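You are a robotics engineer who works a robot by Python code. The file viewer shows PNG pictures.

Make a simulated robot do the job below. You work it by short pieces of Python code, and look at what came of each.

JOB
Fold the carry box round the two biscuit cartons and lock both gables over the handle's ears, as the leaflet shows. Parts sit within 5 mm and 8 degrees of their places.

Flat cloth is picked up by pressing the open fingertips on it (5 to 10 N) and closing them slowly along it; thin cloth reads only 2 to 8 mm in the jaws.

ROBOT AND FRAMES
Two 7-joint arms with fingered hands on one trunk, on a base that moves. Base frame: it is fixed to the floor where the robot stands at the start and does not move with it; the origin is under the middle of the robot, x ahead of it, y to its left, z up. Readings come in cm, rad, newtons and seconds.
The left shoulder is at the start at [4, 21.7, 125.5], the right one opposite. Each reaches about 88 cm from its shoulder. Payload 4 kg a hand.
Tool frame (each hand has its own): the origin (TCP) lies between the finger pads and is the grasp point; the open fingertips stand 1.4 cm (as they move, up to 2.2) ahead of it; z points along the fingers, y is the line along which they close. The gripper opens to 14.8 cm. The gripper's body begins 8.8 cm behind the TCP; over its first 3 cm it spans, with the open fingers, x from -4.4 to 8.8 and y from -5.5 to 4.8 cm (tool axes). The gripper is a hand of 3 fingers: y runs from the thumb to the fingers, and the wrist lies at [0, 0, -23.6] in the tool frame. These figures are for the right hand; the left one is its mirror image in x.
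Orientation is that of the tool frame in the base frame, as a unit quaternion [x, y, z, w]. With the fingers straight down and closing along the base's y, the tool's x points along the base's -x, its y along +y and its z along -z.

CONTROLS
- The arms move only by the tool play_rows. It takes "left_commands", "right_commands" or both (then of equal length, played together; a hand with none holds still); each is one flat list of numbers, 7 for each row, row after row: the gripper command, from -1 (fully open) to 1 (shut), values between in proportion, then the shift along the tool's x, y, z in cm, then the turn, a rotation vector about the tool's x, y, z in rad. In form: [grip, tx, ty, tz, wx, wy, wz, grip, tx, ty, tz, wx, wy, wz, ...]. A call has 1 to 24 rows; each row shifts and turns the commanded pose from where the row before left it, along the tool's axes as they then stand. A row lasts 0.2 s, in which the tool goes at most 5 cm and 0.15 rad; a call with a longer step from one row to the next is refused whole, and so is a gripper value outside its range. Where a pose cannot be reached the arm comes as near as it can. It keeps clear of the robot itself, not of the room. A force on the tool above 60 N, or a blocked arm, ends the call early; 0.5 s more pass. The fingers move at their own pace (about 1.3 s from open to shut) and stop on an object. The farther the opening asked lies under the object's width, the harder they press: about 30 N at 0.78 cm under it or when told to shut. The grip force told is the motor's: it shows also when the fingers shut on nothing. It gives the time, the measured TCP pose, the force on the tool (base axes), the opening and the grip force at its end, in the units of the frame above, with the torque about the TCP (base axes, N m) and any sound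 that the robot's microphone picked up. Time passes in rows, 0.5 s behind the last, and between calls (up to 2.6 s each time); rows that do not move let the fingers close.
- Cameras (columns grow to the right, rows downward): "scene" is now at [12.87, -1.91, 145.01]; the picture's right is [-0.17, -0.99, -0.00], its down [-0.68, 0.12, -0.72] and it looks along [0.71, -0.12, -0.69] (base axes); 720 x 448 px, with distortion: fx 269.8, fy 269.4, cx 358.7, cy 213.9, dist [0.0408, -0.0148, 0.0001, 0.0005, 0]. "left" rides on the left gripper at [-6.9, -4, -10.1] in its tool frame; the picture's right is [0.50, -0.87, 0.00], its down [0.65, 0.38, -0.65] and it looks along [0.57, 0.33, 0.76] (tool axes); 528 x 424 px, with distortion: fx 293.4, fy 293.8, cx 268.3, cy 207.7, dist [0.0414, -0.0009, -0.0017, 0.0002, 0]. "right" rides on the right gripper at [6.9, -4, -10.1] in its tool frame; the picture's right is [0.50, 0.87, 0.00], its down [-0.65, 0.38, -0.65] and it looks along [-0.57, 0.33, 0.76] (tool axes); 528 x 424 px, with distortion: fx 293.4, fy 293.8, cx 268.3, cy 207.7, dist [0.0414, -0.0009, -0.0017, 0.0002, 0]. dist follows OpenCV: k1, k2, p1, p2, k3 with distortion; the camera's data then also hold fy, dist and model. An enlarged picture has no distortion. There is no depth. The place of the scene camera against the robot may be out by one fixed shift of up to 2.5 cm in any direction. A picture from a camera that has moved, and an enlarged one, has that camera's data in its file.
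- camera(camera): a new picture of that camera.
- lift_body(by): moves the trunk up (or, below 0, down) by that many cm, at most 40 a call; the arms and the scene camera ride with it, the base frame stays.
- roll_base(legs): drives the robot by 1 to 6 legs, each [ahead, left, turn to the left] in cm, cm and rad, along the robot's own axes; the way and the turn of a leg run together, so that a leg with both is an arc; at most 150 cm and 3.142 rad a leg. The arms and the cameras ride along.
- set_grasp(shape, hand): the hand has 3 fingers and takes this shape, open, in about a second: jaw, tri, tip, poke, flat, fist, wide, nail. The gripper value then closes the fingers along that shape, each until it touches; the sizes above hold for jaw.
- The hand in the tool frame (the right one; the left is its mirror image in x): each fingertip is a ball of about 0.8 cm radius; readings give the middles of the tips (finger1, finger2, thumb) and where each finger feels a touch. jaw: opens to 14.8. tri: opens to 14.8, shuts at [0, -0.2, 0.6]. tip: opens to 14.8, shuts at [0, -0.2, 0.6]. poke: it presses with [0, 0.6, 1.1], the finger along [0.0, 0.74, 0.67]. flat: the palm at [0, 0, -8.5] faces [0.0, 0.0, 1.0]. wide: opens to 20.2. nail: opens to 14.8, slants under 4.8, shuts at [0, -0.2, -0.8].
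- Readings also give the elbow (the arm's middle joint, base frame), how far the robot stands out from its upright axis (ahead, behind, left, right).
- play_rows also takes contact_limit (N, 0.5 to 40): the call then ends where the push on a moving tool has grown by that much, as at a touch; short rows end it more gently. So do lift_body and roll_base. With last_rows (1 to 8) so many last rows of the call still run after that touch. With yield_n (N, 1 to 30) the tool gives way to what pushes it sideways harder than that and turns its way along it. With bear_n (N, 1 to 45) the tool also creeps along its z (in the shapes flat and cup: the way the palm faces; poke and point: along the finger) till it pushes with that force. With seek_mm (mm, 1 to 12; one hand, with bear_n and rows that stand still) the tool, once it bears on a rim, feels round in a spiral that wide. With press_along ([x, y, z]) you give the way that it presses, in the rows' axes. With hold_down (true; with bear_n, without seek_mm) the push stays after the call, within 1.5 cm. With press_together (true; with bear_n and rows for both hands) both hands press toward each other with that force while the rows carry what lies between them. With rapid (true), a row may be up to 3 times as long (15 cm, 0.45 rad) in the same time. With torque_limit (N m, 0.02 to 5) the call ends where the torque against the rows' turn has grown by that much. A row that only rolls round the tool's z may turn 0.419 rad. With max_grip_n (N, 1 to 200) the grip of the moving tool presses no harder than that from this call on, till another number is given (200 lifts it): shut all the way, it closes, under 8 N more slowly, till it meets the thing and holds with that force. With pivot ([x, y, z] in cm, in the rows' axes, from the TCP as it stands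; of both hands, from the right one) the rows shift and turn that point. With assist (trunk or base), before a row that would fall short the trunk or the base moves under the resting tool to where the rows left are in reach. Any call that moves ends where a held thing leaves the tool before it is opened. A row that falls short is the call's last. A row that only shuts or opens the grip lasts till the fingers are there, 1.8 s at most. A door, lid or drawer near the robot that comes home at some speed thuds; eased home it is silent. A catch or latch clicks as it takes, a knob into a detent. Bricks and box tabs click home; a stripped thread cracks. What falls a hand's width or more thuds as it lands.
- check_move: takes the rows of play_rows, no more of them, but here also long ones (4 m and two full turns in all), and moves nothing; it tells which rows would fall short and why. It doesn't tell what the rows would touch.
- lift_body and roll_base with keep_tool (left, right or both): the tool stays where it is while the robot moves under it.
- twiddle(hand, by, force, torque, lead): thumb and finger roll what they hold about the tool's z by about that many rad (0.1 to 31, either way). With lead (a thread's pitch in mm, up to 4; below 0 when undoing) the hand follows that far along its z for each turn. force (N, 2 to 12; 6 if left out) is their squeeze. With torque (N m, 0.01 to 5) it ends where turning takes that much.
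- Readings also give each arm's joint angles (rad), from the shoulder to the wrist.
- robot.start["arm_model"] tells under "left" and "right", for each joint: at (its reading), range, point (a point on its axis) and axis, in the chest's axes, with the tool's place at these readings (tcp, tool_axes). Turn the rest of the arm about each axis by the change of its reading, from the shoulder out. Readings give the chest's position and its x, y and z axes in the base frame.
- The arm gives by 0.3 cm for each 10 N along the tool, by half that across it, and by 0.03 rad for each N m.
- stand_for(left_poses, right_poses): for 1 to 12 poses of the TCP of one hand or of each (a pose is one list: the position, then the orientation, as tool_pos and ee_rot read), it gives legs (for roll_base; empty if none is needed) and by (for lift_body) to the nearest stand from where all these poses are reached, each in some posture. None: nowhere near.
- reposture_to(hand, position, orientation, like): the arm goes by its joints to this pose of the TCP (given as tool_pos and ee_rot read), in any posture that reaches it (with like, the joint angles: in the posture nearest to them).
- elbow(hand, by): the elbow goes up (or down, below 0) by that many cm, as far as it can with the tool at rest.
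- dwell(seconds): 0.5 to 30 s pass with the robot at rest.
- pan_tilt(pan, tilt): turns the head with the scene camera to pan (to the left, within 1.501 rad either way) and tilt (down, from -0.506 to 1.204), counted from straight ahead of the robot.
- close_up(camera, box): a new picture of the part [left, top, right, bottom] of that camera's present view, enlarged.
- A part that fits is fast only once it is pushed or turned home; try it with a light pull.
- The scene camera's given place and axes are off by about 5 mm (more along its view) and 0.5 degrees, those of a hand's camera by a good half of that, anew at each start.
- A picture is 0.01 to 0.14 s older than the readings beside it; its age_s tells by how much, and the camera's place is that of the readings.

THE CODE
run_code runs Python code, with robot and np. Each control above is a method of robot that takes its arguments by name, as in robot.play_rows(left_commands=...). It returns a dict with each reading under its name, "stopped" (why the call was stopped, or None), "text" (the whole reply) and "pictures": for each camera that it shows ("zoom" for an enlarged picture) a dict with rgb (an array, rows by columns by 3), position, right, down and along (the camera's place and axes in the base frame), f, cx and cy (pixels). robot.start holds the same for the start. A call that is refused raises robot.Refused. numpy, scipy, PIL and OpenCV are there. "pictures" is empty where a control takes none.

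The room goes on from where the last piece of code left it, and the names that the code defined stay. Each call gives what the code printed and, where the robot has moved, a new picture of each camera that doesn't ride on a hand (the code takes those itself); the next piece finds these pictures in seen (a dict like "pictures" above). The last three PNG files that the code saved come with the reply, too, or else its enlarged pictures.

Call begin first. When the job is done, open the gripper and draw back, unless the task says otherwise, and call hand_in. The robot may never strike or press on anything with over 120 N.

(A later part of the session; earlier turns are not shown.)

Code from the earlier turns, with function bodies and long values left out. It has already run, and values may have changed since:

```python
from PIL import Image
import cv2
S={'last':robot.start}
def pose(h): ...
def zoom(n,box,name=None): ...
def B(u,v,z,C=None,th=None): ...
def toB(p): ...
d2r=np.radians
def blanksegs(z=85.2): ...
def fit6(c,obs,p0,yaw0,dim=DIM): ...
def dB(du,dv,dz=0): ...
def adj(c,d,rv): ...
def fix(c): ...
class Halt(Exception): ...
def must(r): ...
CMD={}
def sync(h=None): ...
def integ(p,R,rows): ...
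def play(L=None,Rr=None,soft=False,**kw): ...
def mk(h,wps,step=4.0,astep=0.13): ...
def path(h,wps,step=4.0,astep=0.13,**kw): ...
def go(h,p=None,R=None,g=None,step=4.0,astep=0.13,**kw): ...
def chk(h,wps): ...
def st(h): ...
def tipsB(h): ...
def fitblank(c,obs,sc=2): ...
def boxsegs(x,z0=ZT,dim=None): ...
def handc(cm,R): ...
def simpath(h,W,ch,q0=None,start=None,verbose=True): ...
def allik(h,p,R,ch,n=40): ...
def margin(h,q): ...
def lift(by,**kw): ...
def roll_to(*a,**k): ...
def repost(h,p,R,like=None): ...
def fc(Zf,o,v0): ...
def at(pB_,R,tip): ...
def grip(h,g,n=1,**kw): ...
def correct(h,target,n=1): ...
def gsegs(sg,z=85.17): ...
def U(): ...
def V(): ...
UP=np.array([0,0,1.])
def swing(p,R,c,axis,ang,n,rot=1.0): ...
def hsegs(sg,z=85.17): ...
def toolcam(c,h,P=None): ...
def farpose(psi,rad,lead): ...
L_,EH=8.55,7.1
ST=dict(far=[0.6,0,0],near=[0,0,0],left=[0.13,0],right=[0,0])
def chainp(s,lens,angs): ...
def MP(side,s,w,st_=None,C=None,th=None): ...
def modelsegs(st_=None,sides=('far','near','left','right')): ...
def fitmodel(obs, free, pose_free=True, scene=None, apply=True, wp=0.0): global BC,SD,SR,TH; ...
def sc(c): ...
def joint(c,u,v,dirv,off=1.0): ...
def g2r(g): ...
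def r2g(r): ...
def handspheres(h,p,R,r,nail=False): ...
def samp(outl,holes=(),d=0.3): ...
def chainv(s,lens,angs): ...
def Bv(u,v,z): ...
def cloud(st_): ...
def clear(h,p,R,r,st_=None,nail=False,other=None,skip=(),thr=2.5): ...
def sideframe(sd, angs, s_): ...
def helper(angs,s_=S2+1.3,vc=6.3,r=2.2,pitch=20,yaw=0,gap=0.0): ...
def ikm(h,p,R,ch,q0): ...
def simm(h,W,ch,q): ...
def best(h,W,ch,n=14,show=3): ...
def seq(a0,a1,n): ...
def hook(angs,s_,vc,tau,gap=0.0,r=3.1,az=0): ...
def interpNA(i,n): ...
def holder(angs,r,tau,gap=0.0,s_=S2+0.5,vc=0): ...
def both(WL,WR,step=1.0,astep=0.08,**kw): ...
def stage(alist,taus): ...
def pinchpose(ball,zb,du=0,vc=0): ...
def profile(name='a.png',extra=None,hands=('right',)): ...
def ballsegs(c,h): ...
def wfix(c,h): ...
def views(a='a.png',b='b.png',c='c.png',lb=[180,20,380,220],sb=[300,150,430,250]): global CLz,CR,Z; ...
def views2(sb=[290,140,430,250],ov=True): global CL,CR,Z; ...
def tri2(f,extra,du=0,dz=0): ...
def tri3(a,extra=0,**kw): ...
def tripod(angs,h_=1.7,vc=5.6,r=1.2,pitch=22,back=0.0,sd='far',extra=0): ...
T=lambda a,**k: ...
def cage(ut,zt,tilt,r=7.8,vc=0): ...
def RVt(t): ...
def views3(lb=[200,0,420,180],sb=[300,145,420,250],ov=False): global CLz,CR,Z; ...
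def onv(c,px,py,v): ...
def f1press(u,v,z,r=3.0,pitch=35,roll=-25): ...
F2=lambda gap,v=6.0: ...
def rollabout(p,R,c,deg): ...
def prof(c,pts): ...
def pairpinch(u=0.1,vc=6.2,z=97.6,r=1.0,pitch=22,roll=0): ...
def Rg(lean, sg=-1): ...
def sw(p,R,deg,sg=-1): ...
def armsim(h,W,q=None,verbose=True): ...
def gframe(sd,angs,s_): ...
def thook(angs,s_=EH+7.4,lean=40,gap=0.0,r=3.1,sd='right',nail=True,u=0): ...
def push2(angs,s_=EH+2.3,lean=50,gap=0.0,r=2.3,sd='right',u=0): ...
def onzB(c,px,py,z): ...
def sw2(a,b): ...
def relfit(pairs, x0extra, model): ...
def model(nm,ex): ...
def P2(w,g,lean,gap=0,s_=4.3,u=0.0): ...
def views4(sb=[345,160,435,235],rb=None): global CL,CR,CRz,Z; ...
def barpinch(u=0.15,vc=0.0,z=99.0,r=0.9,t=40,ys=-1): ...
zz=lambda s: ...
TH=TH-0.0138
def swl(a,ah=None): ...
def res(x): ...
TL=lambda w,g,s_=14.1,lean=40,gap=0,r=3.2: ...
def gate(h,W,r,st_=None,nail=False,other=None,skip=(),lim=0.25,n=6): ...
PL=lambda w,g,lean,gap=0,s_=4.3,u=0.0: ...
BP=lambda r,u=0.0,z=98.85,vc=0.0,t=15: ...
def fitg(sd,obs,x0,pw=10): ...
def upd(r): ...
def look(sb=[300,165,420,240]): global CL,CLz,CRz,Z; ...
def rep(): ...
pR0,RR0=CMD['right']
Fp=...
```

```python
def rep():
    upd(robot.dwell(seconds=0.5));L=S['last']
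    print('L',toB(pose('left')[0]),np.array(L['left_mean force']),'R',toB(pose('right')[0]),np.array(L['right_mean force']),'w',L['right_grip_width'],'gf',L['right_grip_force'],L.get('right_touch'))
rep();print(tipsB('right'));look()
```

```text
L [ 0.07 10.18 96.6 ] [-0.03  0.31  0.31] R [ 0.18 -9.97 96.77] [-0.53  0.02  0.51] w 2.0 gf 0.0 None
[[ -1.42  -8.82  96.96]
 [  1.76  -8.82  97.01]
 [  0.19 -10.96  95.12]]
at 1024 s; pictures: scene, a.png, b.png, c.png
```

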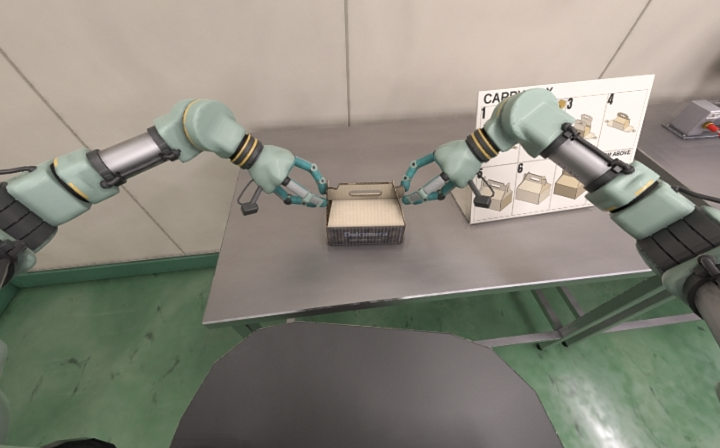

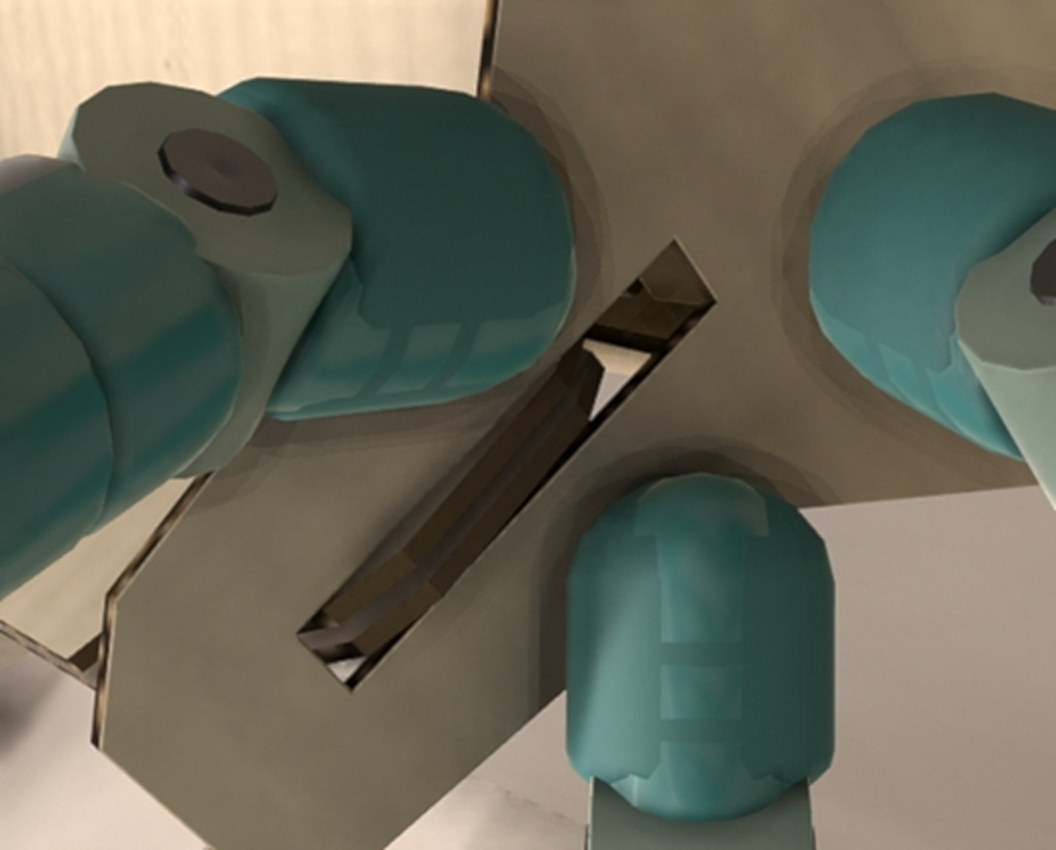

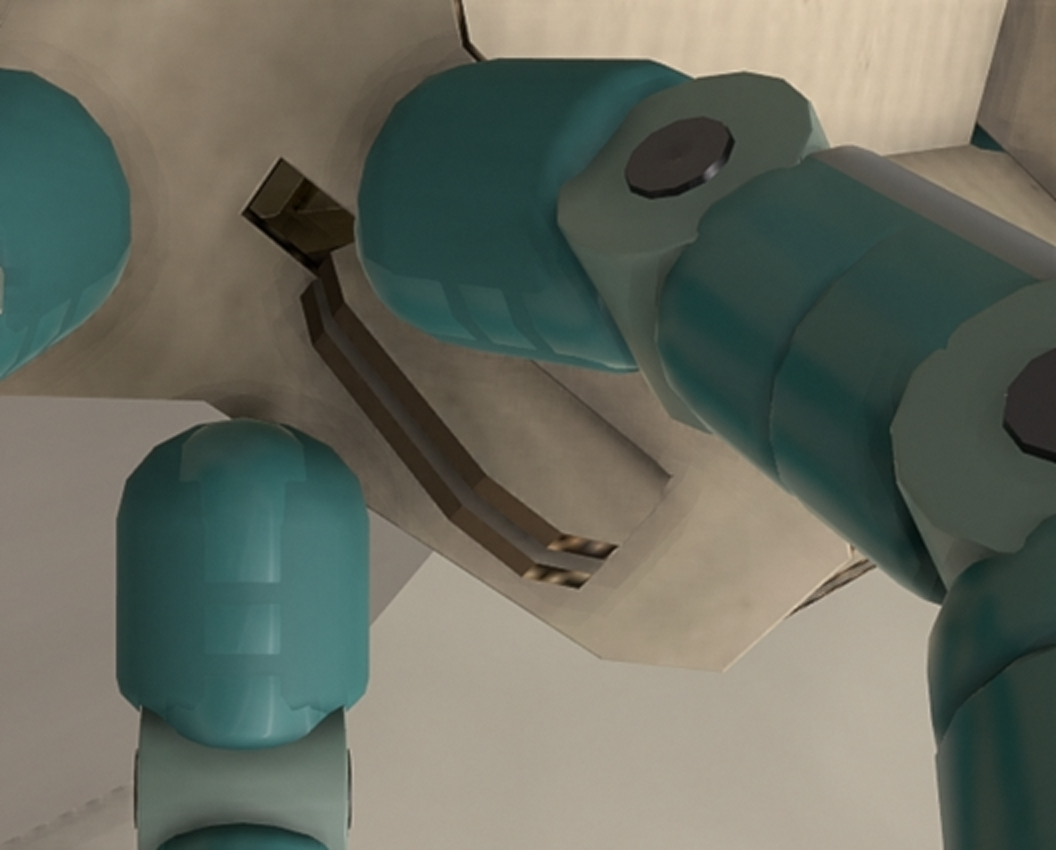

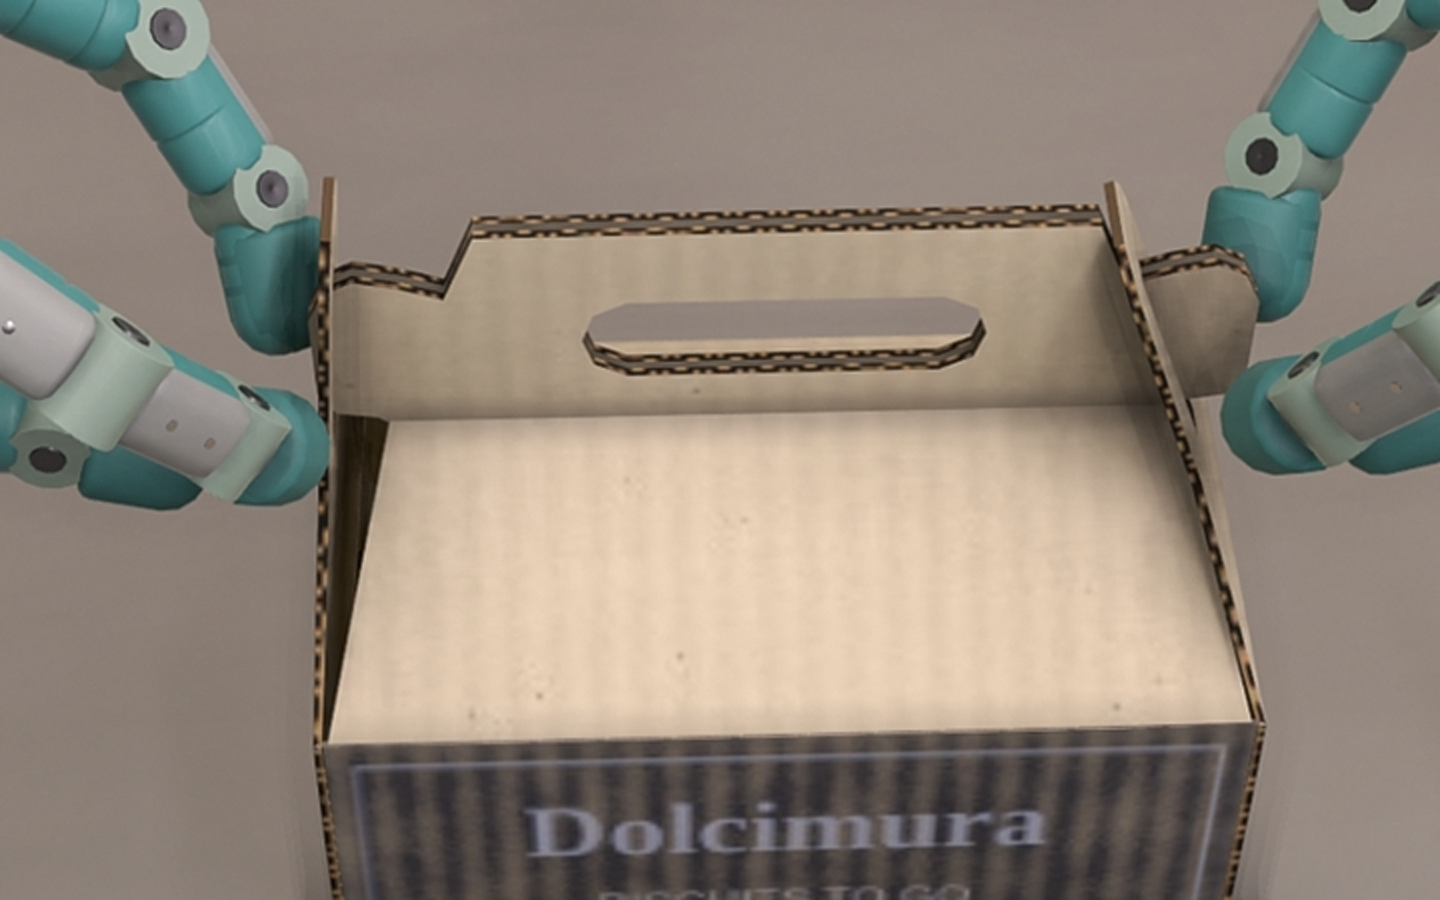

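```python
p,R=CMD['right'];tm=tipsB('right')[:2].mean(0)
d=U()*(0.18-tm[0])+V()*(-7.75-tm[1])+UP*(97.6-tm[2])
r=go('right',p+d,R,step=0.2,contact_limit=2,soft=True);rep();print(tipsB('right'))
if not r['stopped']:
    grip('right',1,6,max_grip_n=7,soft=True);rep();print(tipsB('right'))
look()
```

```text
L [ 0.07 10.19 96.6 ] [ 0.19 -0.18  0.12] R [ 0.05 -8.8  97.21] [ 0.16 -0.29 -0.05] w 2.0 gf 0.0 None
[[-1.47 -7.65 97.4 ]
 [ 1.62 -7.65 97.46]
 [ 0.07 -9.79 95.56]]
L [ 0.07 10.18 96.6 ] [-0.12  0.19 -0.05] R [ 0.08 -8.77 97.22] [ 0.   -0.59 -0.12] w 0.15 gf 7.0 [[0.1, 0.5, 0.55], [-0.28, 0.5, 0.46], [-0.01, -0.04, 0.87]]
[[-0.55 -8.14 97.14]
 [ 1.01 -8.1  97.18]
 [ 0.14 -8.83 96.49]]
at 1028 s; pictures: scene, a.png, b.png, c.png
```

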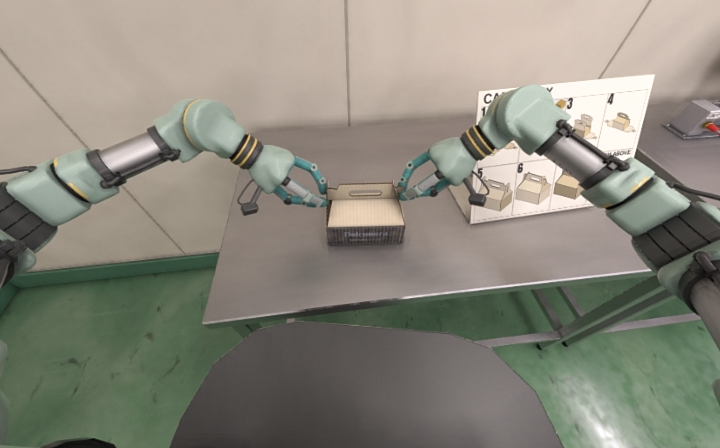

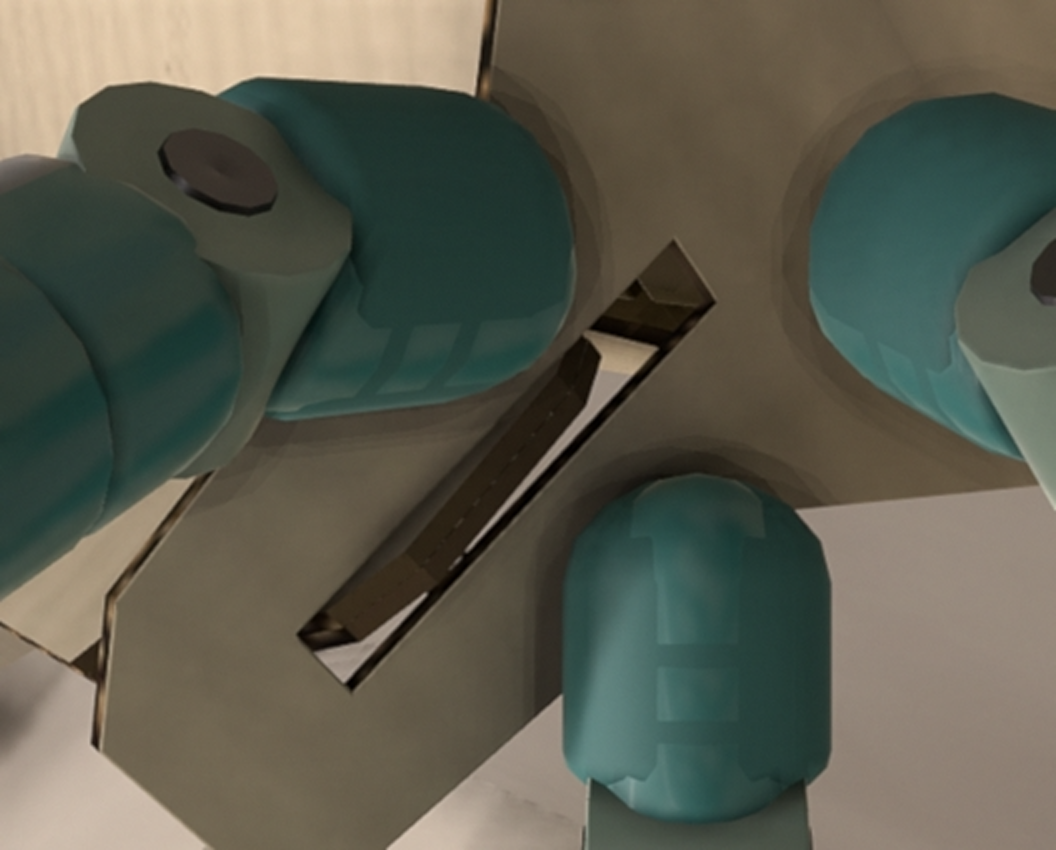

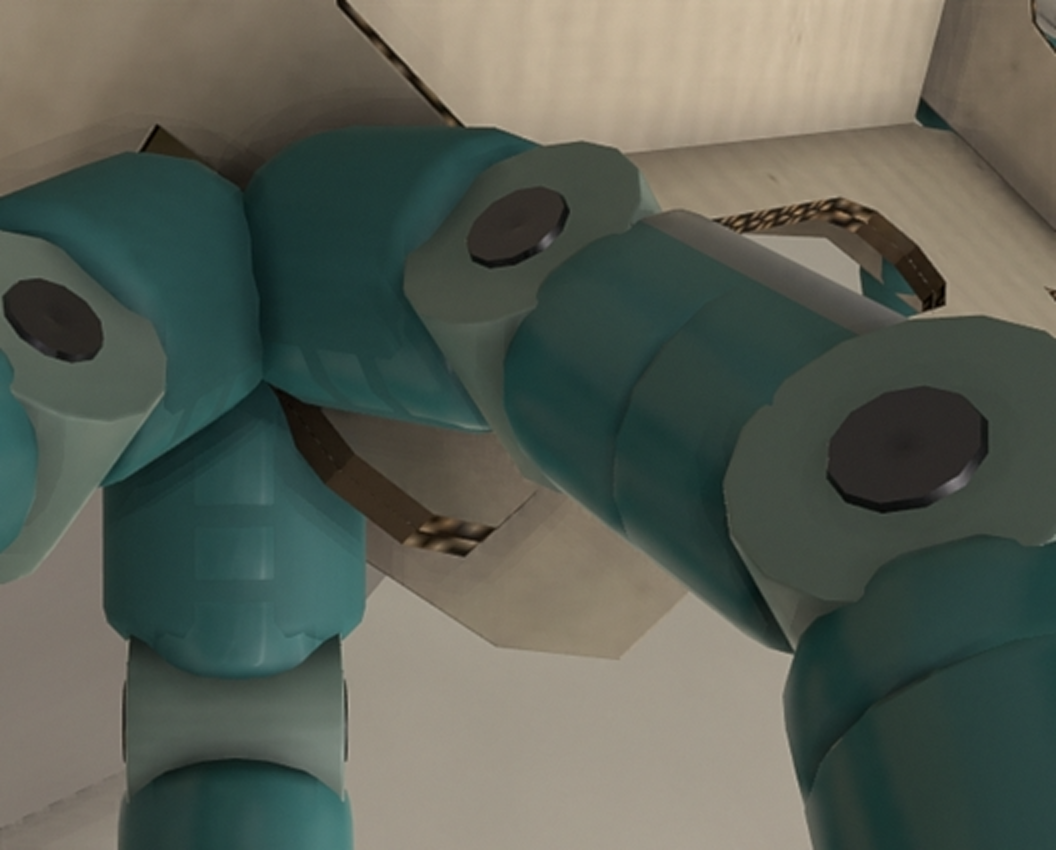

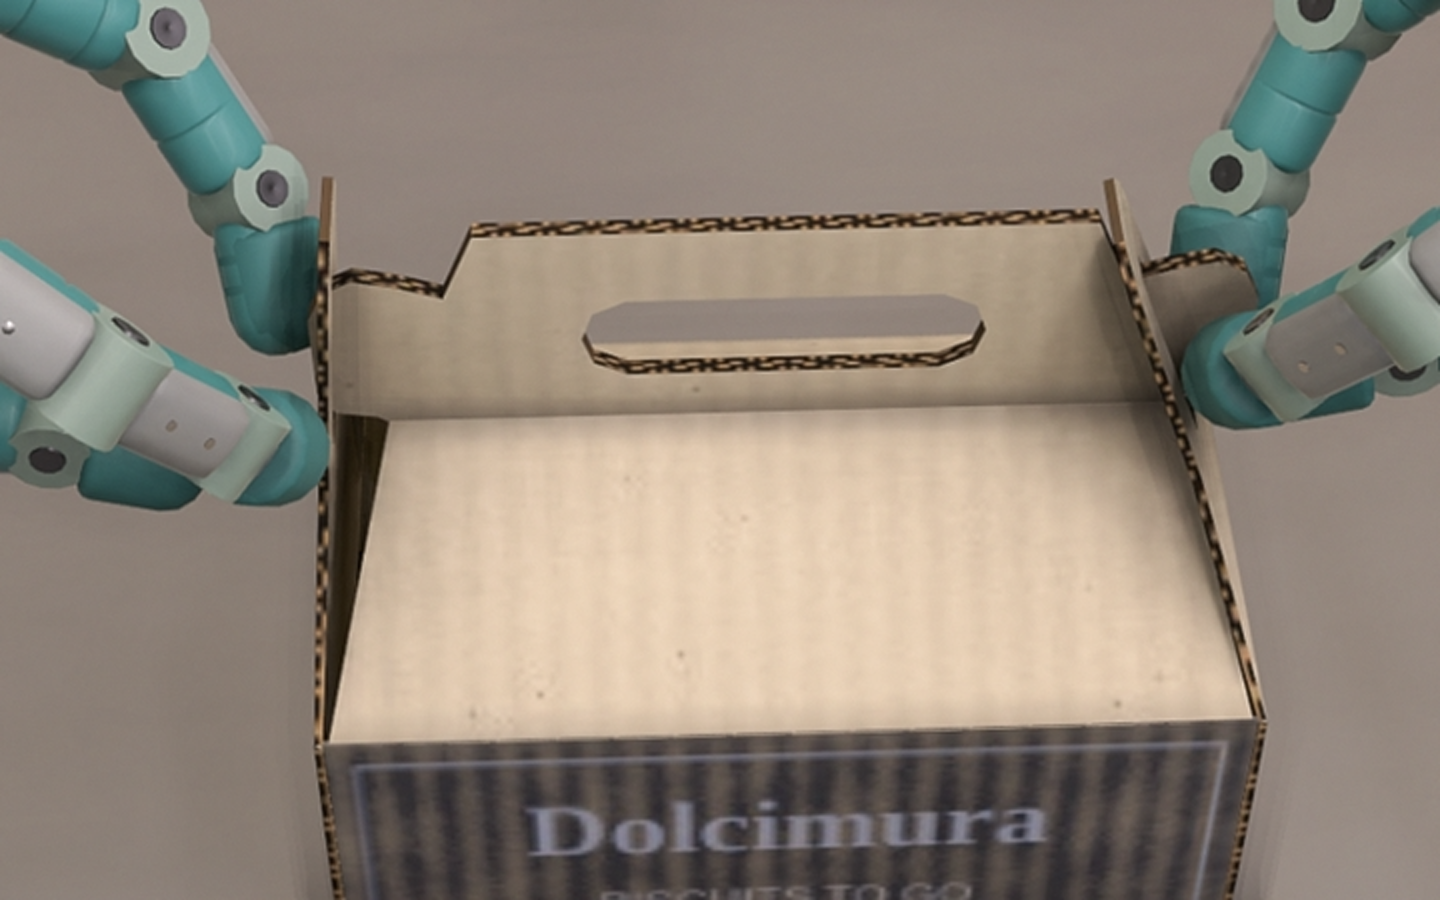

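```python
def crop3(tag):
    a=zoom('left',[175,165,290,257])['rgb'];b=zoom('right',[265,185,380,277])['rgb'];c=zoom('scene',[315,170,415,232])['rgb']
    a=cv2.resize(a,(528,424));b=cv2.resize(b,(528,424));c=cv2.resize(c,(682,424))
    Image.fromarray(np.hstack([a,b,c])).save(tag+'.png')
grip('right',1,3,max_grip_n=16,soft=True);rep();crop3('a')
for i in range(8):
    r=go('right',CMD['right'][0]-UP*0.1,CMD['right'][1],step=0.1,soft=True);rep()
    if r['stopped'] or S['last']['right_mean force'][2]>6 or pose('right')[0][2]<96.8: break
crop3('b')
pR0,RR0=CMD['right']
for du in(0.12,0.24):
    r=go('right',pR0+U()*du,RR0,step=0.12,soft=True);rep()
crop3('c')
```

```text
L [ 0.08 10.19 96.59] [ 0.62  0.31 -0.43] R [ 0.08 -8.77 97.21] [-0.16 -0.33 -0.18] w 0.19 gf 16.2 [[0.15, 0.3, 0.48], [-0.31, 0.45, 0.55], [0.0, 0.05, 0.74]]
L [ 0.07 10.19 96.6 ] [-0.14 -0.08 -0.05] R [ 0.28 -9.11 97.16] [-0.24  0.13 -0.36] w 0.19 gf 15.8 [[0.13, 0.36, 0.53], [-0.36, 0.53, 0.51], [0.03, 0.09, 0.65]]
L [ 0.05 10.17 96.61] [ 0.01  0.34 -0.02] R [ 0.3  -9.13 97.11] [-0.71 -0.39  1.95] w 0.13 gf 16.2 [[0.13, 0.38, 0.52], [-0.34, 0.51, 0.41], [-0.02, 0.04, 0.73]]
L [ 0.06 10.17 96.6 ] [ 0.27 -0.24 -0.29] R [ 0.25 -9.19 97.16] [ 0.59 -1.23  2.94] w 0.12 gf 15.9 [[0.13, 0.36, 0.54], [-0.24, 0.53, 0.49], [-0.03, 0.08, 0.67]]
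L [ 0.05 10.17 96.61] [ 0.05  0.09 -0.02] R [ 0.24 -9.18 97.14] [ 0.41 -1.78  5.09] w 0.08 gf 16.4 [[0.0, 0.32, 0.44], [-0.27, 0.51, 0.52], [0.05, 0.15, 0.71]]
L [ 0.05 10.16 96.61] [ 0.03 -0.05  0.28] R [ 0.24 -9.16 97.12] [ 0.87 -1.94  6.58] w 0.14 gf 15.5 [[0.1, 0.35, 0.53], [-0.34, 0.49, 0.52], [0.02, 0.12, 0.7]]
L [ 0.03 10.18 96.62] [0.35 0.35 0.  ] R [ 0.3  -9.15 97.11] [-1.47 -0.72  5.53] w 0.16 gf 16.0 [[0.12, 0.38, 0.44], [-0.32, 0.59, 0.5], [0.03, 0.08, 0.71]]
L [ 0.04 10.17 96.62] [ 0.    0.18 -0.25] R [ 0.29 -8.98 97.02] [-2.17 -0.92  5.32] w 0.22 gf 15.9 [[0.07, 0.48, 0.47], [-0.33, 0.57, 0.46], [0.0, 0.06, 0.68]]
at 1037 s; pictures: scene, a.png, b.png, c.png
```

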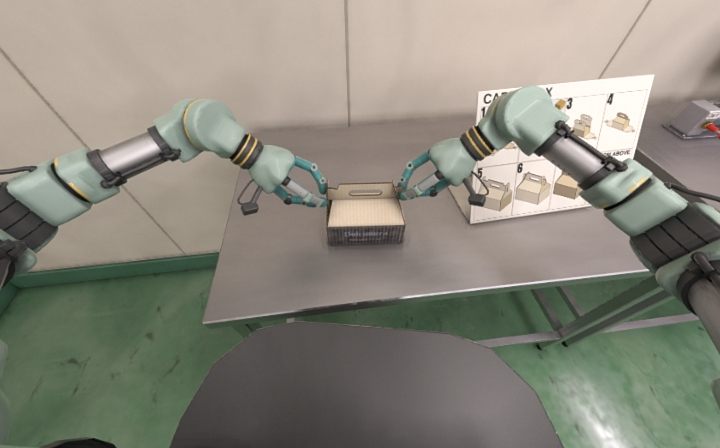

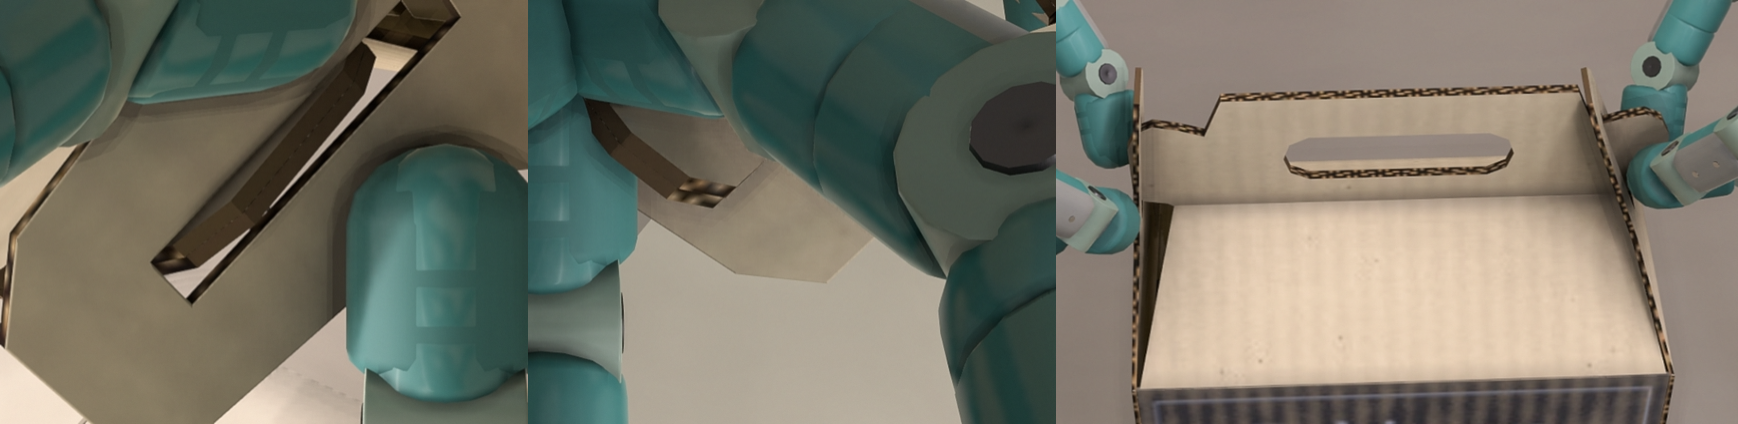

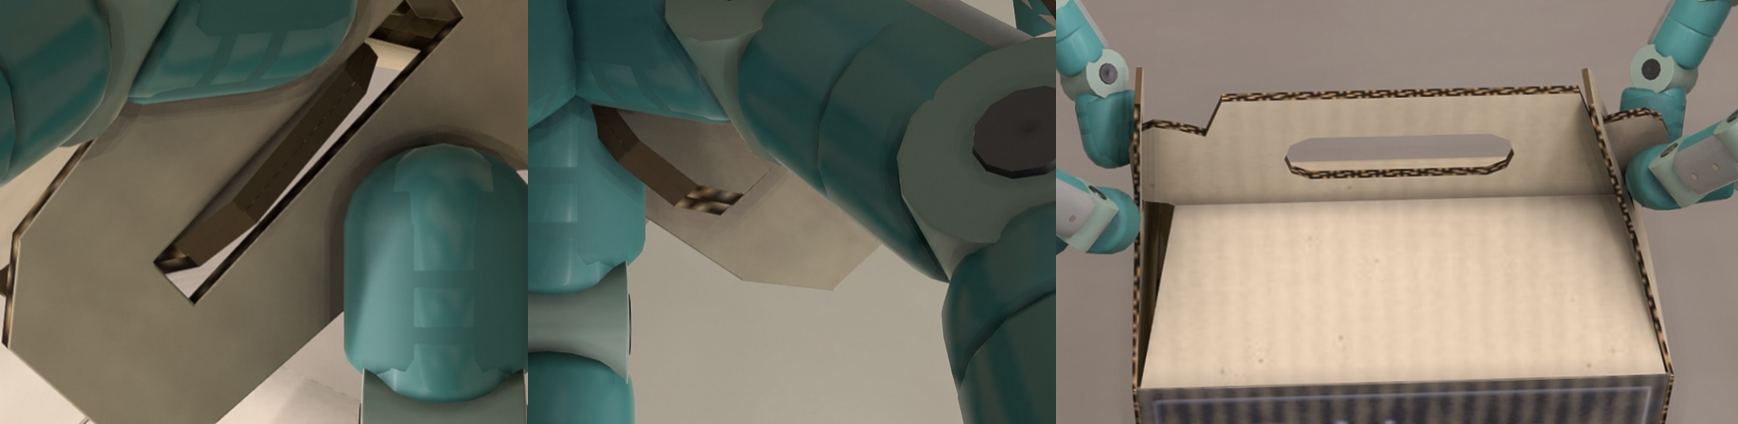

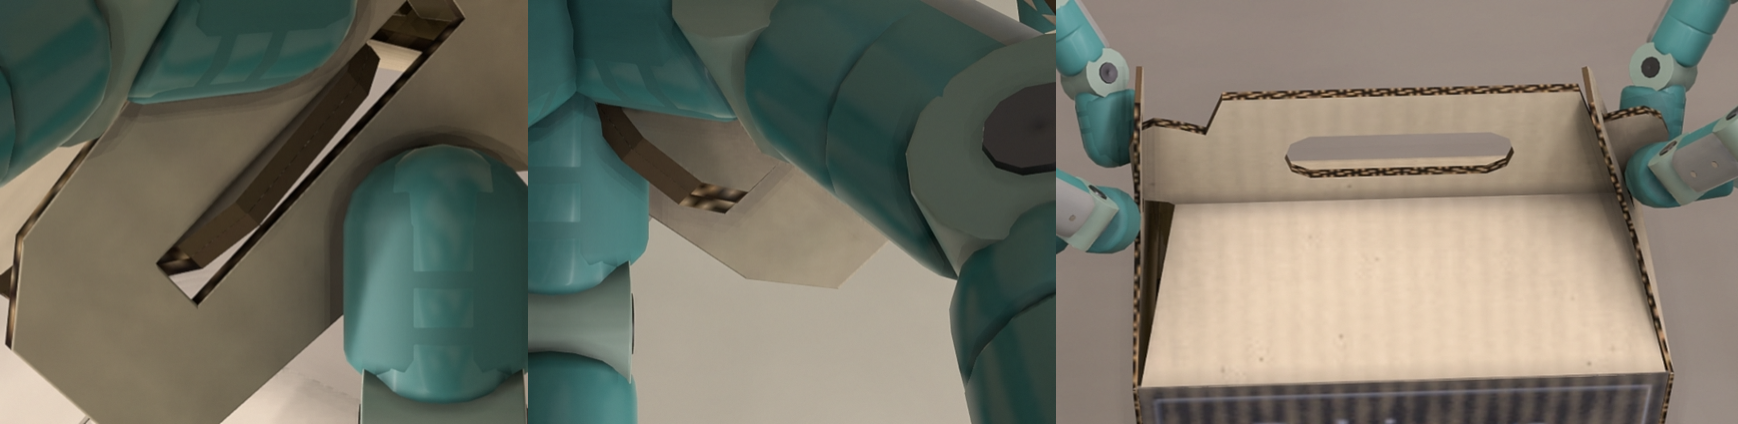

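```python
go('right',pR0,RR0,step=0.12,soft=True);rep();crop3('a')
pL0,RL0=CMD['left']
go('left',pL0+V()*1.8-UP*0.15,RL0,step=0.3,soft=True);rep();crop3('b')
```

```text
L [ 0.07 10.19 96.6 ] [ 0.12  0.02 -0.2 ] R [ 0.23 -9.01 97.14] [ 1.53 -0.6   4.86] w 0.21 gf 16.1 [[0.16, 0.38, 0.52], [-0.24, 0.43, 0.54], [0.04, 0.19, 0.72]]
L [-0.09 11.89 96.4 ] [ 0.   -0.43 -0.04] R [ 0.19 -9.01 97.14] [ 0.81 -0.32  5.25] w 0.21 gf 15.9 [[0.09, 0.43, 0.5], [-0.27, 0.57, 0.49], [0.01, 0.05, 0.69]]
at 1041 s; pictures: scene, a.png, b.png
```

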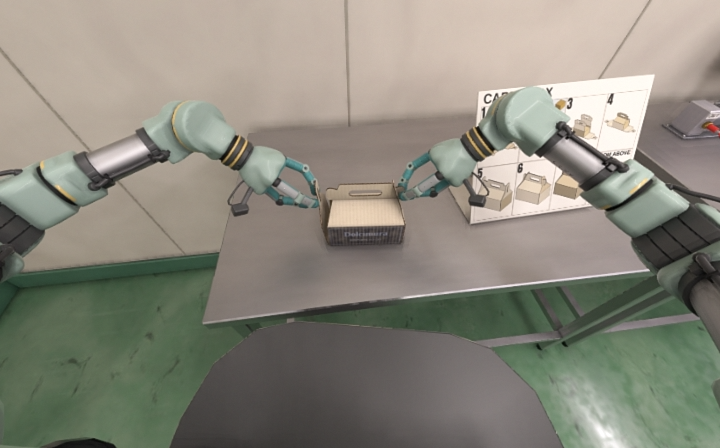

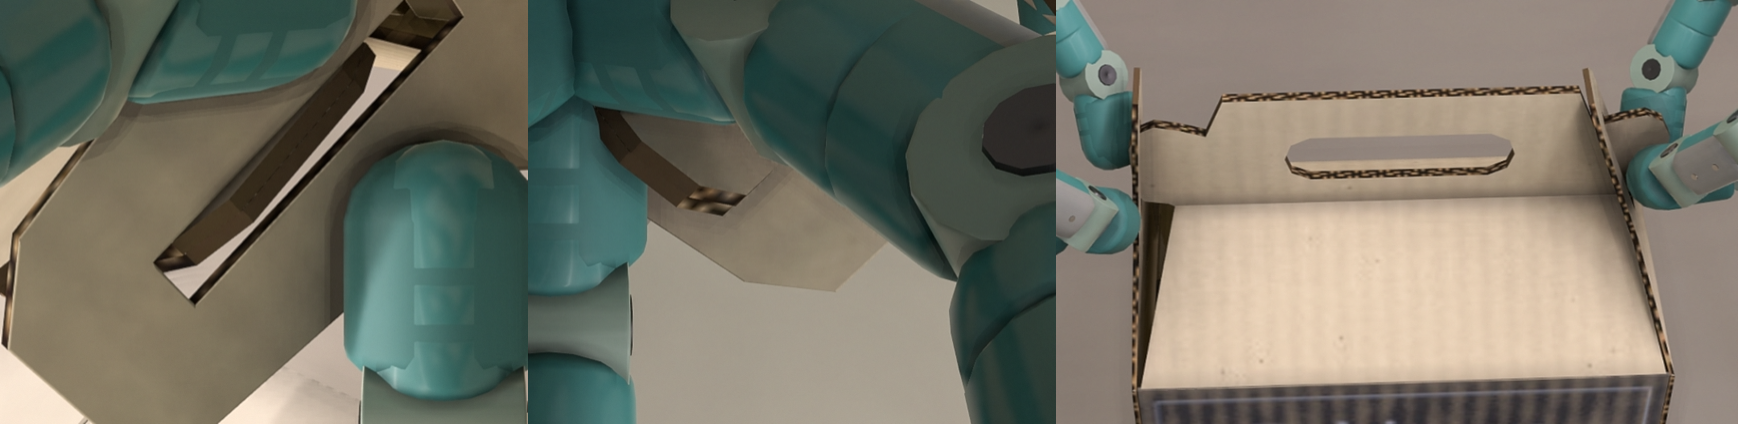

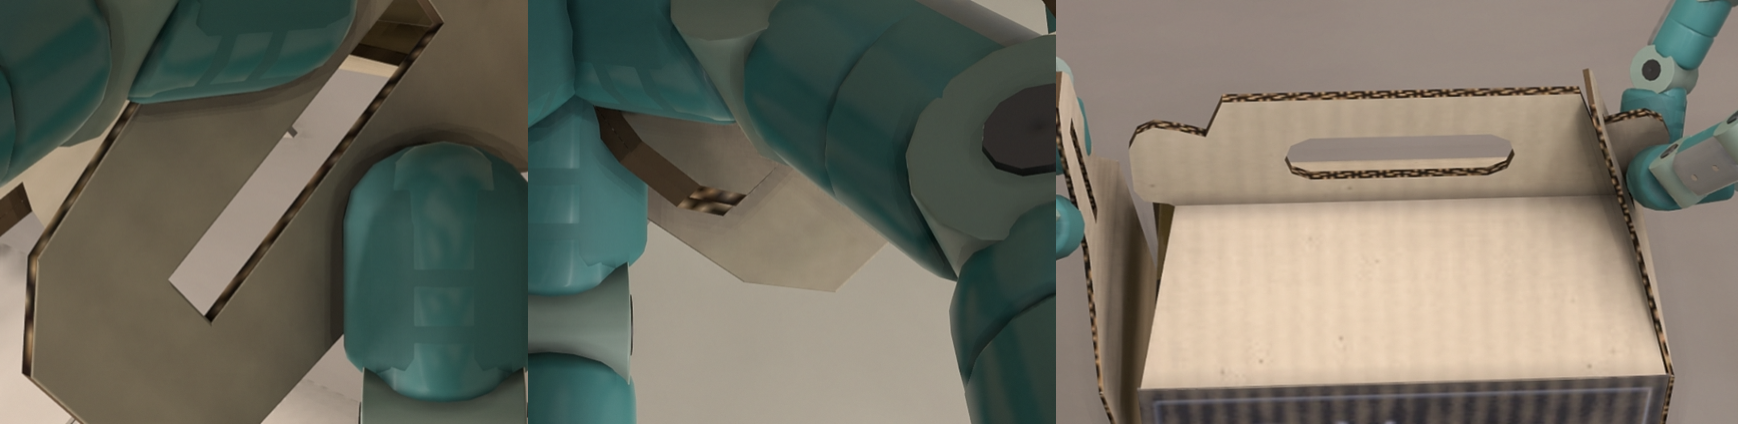

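```python
go('right',CMD['right'][0]+UP*0.25,CMD['right'][1],step=0.125,soft=True)
BC=B(0.1,-0.1,85.2)
path('left',[PL(72,3,52,s_=4.5),PL(64,1,56,s_=4.5),PL(57,0,58,s_=4.5),PL(55,0,58,s_=4.5,gap=3)],step=0.8,soft=True)
ST['left']=[d2r(62),0]
Rp=pairpinch(pitch=25)[1]
W=[(B(0,22,104),Rg(58,1),r2g(2.2)),(B(0,14,107),Rp)]
if gate('left',W,2.2) and chk('left',W):
    path('left',W,step=2.5,astep=0.12)
rep();views2(sb=[280,150,430,250])
```

```text
worst (99, None)
every row is in reach
L [  0.22  14.14 107.  ] [-0.12 -0.04  0.4 ] R [ 0.06 -8.85 97.02] [ 0.53 -0.62  1.92] w 0.18 gf 15.9 [[0.17, 0.44, 0.53], [-0.37, 0.5, 0.52], [0.05, 0.06, 0.69]]
at 1050 s; pictures: scene, a.png, b.png, c.png
```

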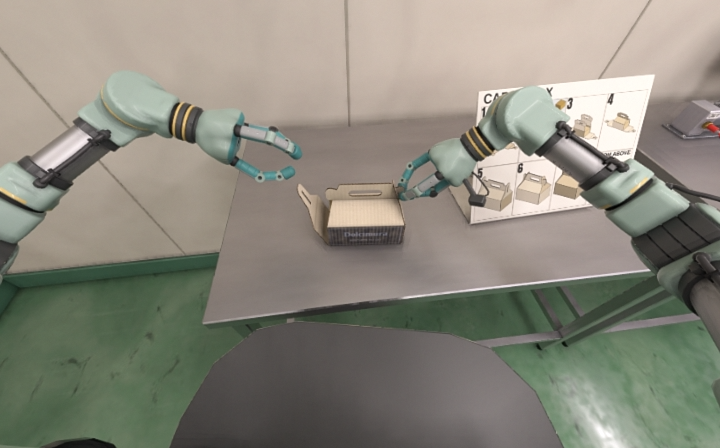

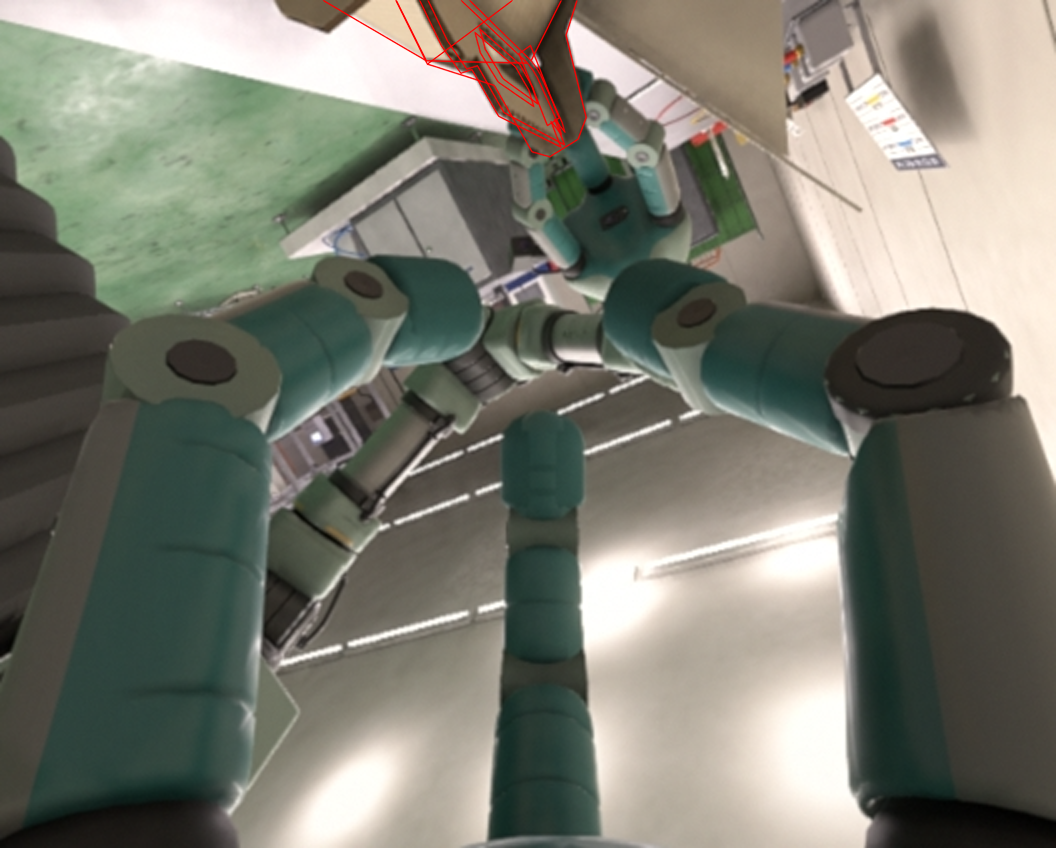

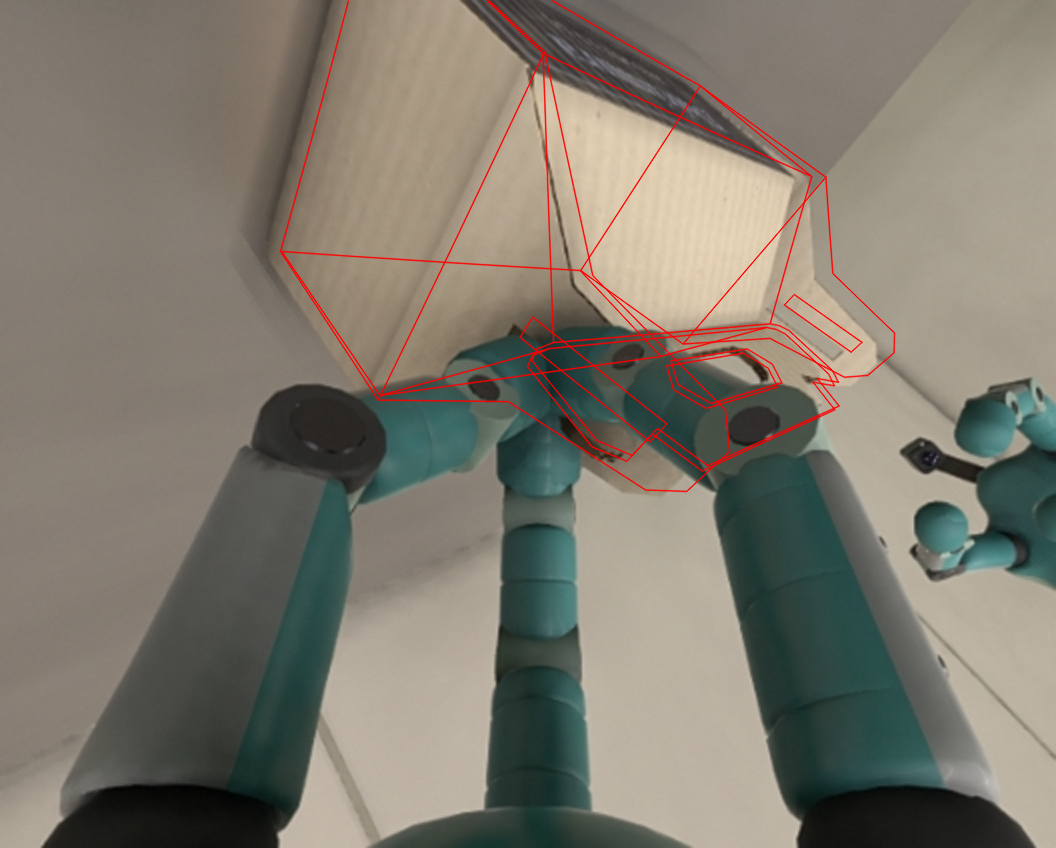

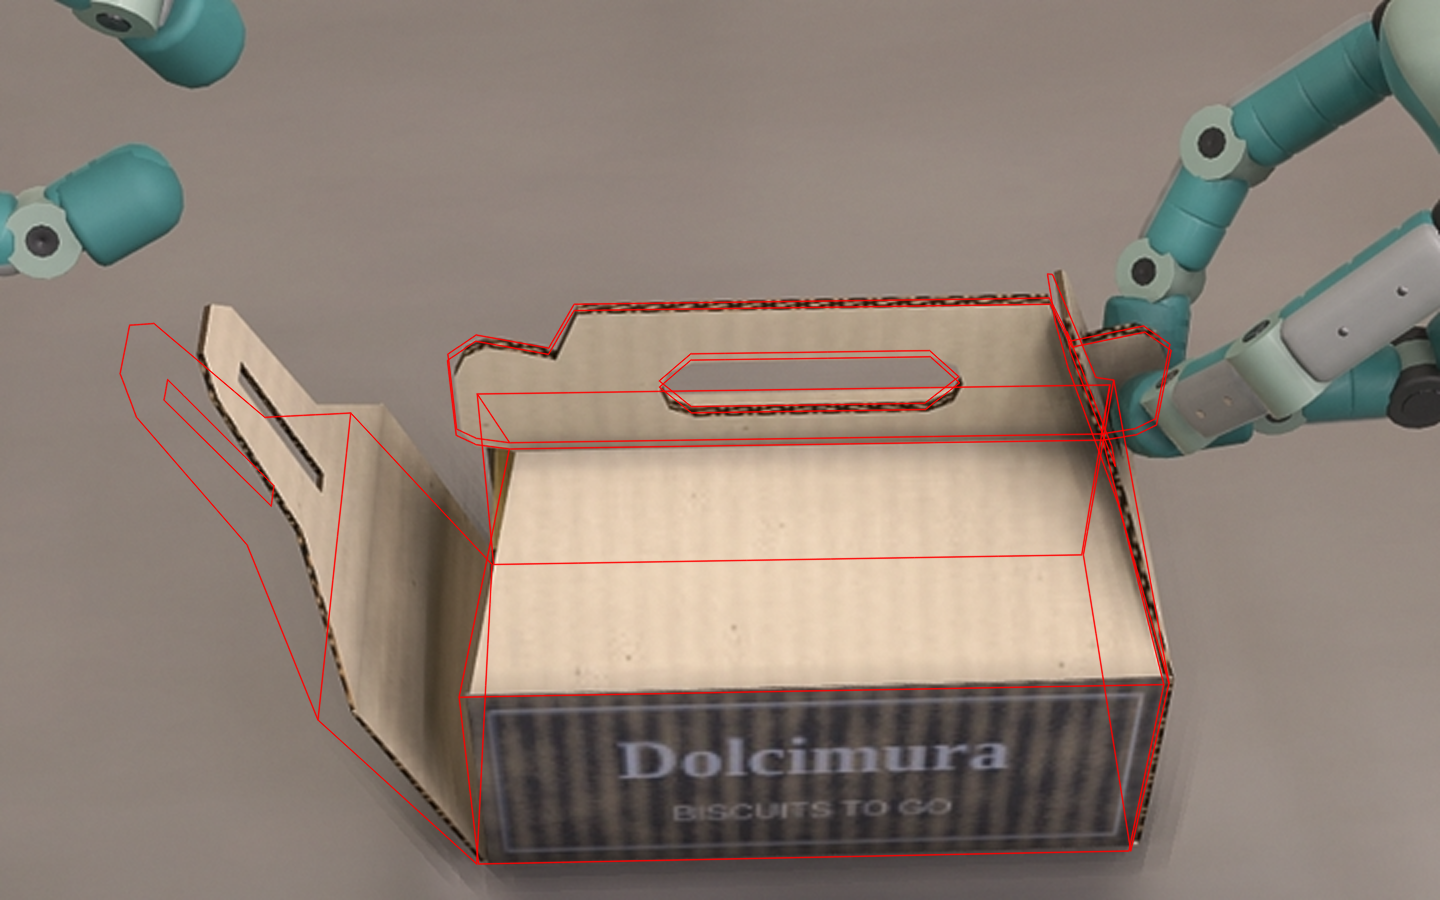

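```python
BC=B(0.08,-0.08,85.2);TH+=d2r(0.6);ST['left']=[d2r(70),d2r(0)];ST['right']=[d2r(90),d2r(21)]
print(tipsB('right'),tipsB('left'))
def poke_in(gap,s_=7.0,u=-1.32,pitch=32,r=2.2,g=21):
    p,n,t=gframe('right',[d2r(90),d2r(g)],EH+s_)
    R=pairpinch(pitch=pitch)[1]
    return p+U()*u-n*(0.9+gap)-R.apply([-.866*r,r/2,0.6]),R
oR=('right',*pose('right'),0.9)
for gp in(3,1,0,-0.8): print(gp,toB(poke_in(gp)[0]),clear('left',*poke_in(gp),2.2,other=oR))
W=[(poke_in(3,u=-1.6)[0]+UP*5+V()*3,poke_in(3)[1]),poke_in(3,u=-1.6),poke_in(1.0,u=-1.45)]
armsim('left',W)
if gate('left',W,2.2,other=oR) and chk('left',W):
    path('left',W[:1],step=2.5);r=path('left',W[1:],step=0.6,contact_limit=2.5,soft=True)
rep();print(tipsB('left'));views3(lb=[130,60,330,220],sb=[330,160,430,222])
```

```text
[[-0.71 -8.15 96.89]
 [ 0.66 -8.05 97.02]
 [-0.14 -8.75 96.5 ]] [[ -0.95  14.47 104.88]
 [ -0.88  12.92 108.63]
 [  2.59  13.6  106.79]]
3 [-0.22 -2.9  99.32] {'far': ('f2tip', 0.7), 'near': ('f2tip', 0.5), 'left': ('cam', 1.7), 'right': ('f2tip', 0.5), 'hand': ('f2tip', 'f1L0', 3.1)}
1 [ -0.22  -4.77 100.04] {'far': ('f1tip', 0.5), 'near': ('f1tip', 0.3), 'right': ('thtip', -0.1), 'hand': ('f2tip', 'f1L1', 1.7)}
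0 [ -0.22  -5.7  100.4 ] {'far': ('f1tip', 0.6), 'near': ('f1tip', 0.3), 'right': ('f1tip', 0.0), 'hand': ('thtip', 'f2L0', 1.2)}
-0.8 [ -0.22  -6.45 100.68] {'far': ('f1tip', 0.5), 'near': ('f1tip', 0.3), 'right': ('f1tip', -0.7), 'hand': ('thtip', 'f2L1', 0.6)}
[ 1.11  0.66 -1.01  1.77 -1.7   1.17  0.67] 0.0 elb [-15.89  42.15 109.22] wr [ -0.51  20.09 116.8 ] leaf 41.8
[ 1.03  0.59 -1.06  1.72 -1.76  1.09  0.66] 0.0 elb [-15.91  39.77 106.4 ] wr [ -0.51  17.09 111.8 ] leaf 38.4
[ 1.06  0.54 -1.07  1.7  -1.78  1.09  0.7 ] 0.0 elb [-15.07  38.26 106.7 ] wr [ -0.36  15.23 112.52] leaf 36.7
worst (-0.2, 'right', ('thtip', -0.2))
L [  0.3   14.22 107.  ] [ 0.29 -0.1  -0.21] R [-0.11 -8.77 97.02] [ 0.93 -0.59  1.53] w 0.18 gf 16.1 [[0.11, 0.31, 0.41], [-0.23, 0.62, 0.47], [0.1, 0.08, 0.7]]
[[ -0.95  14.49 104.89]
 [ -0.87  12.93 108.63]
 [  2.6   13.61 106.78]]
at 1050 s; pictures: scene, a.png, b.png, c.png
```

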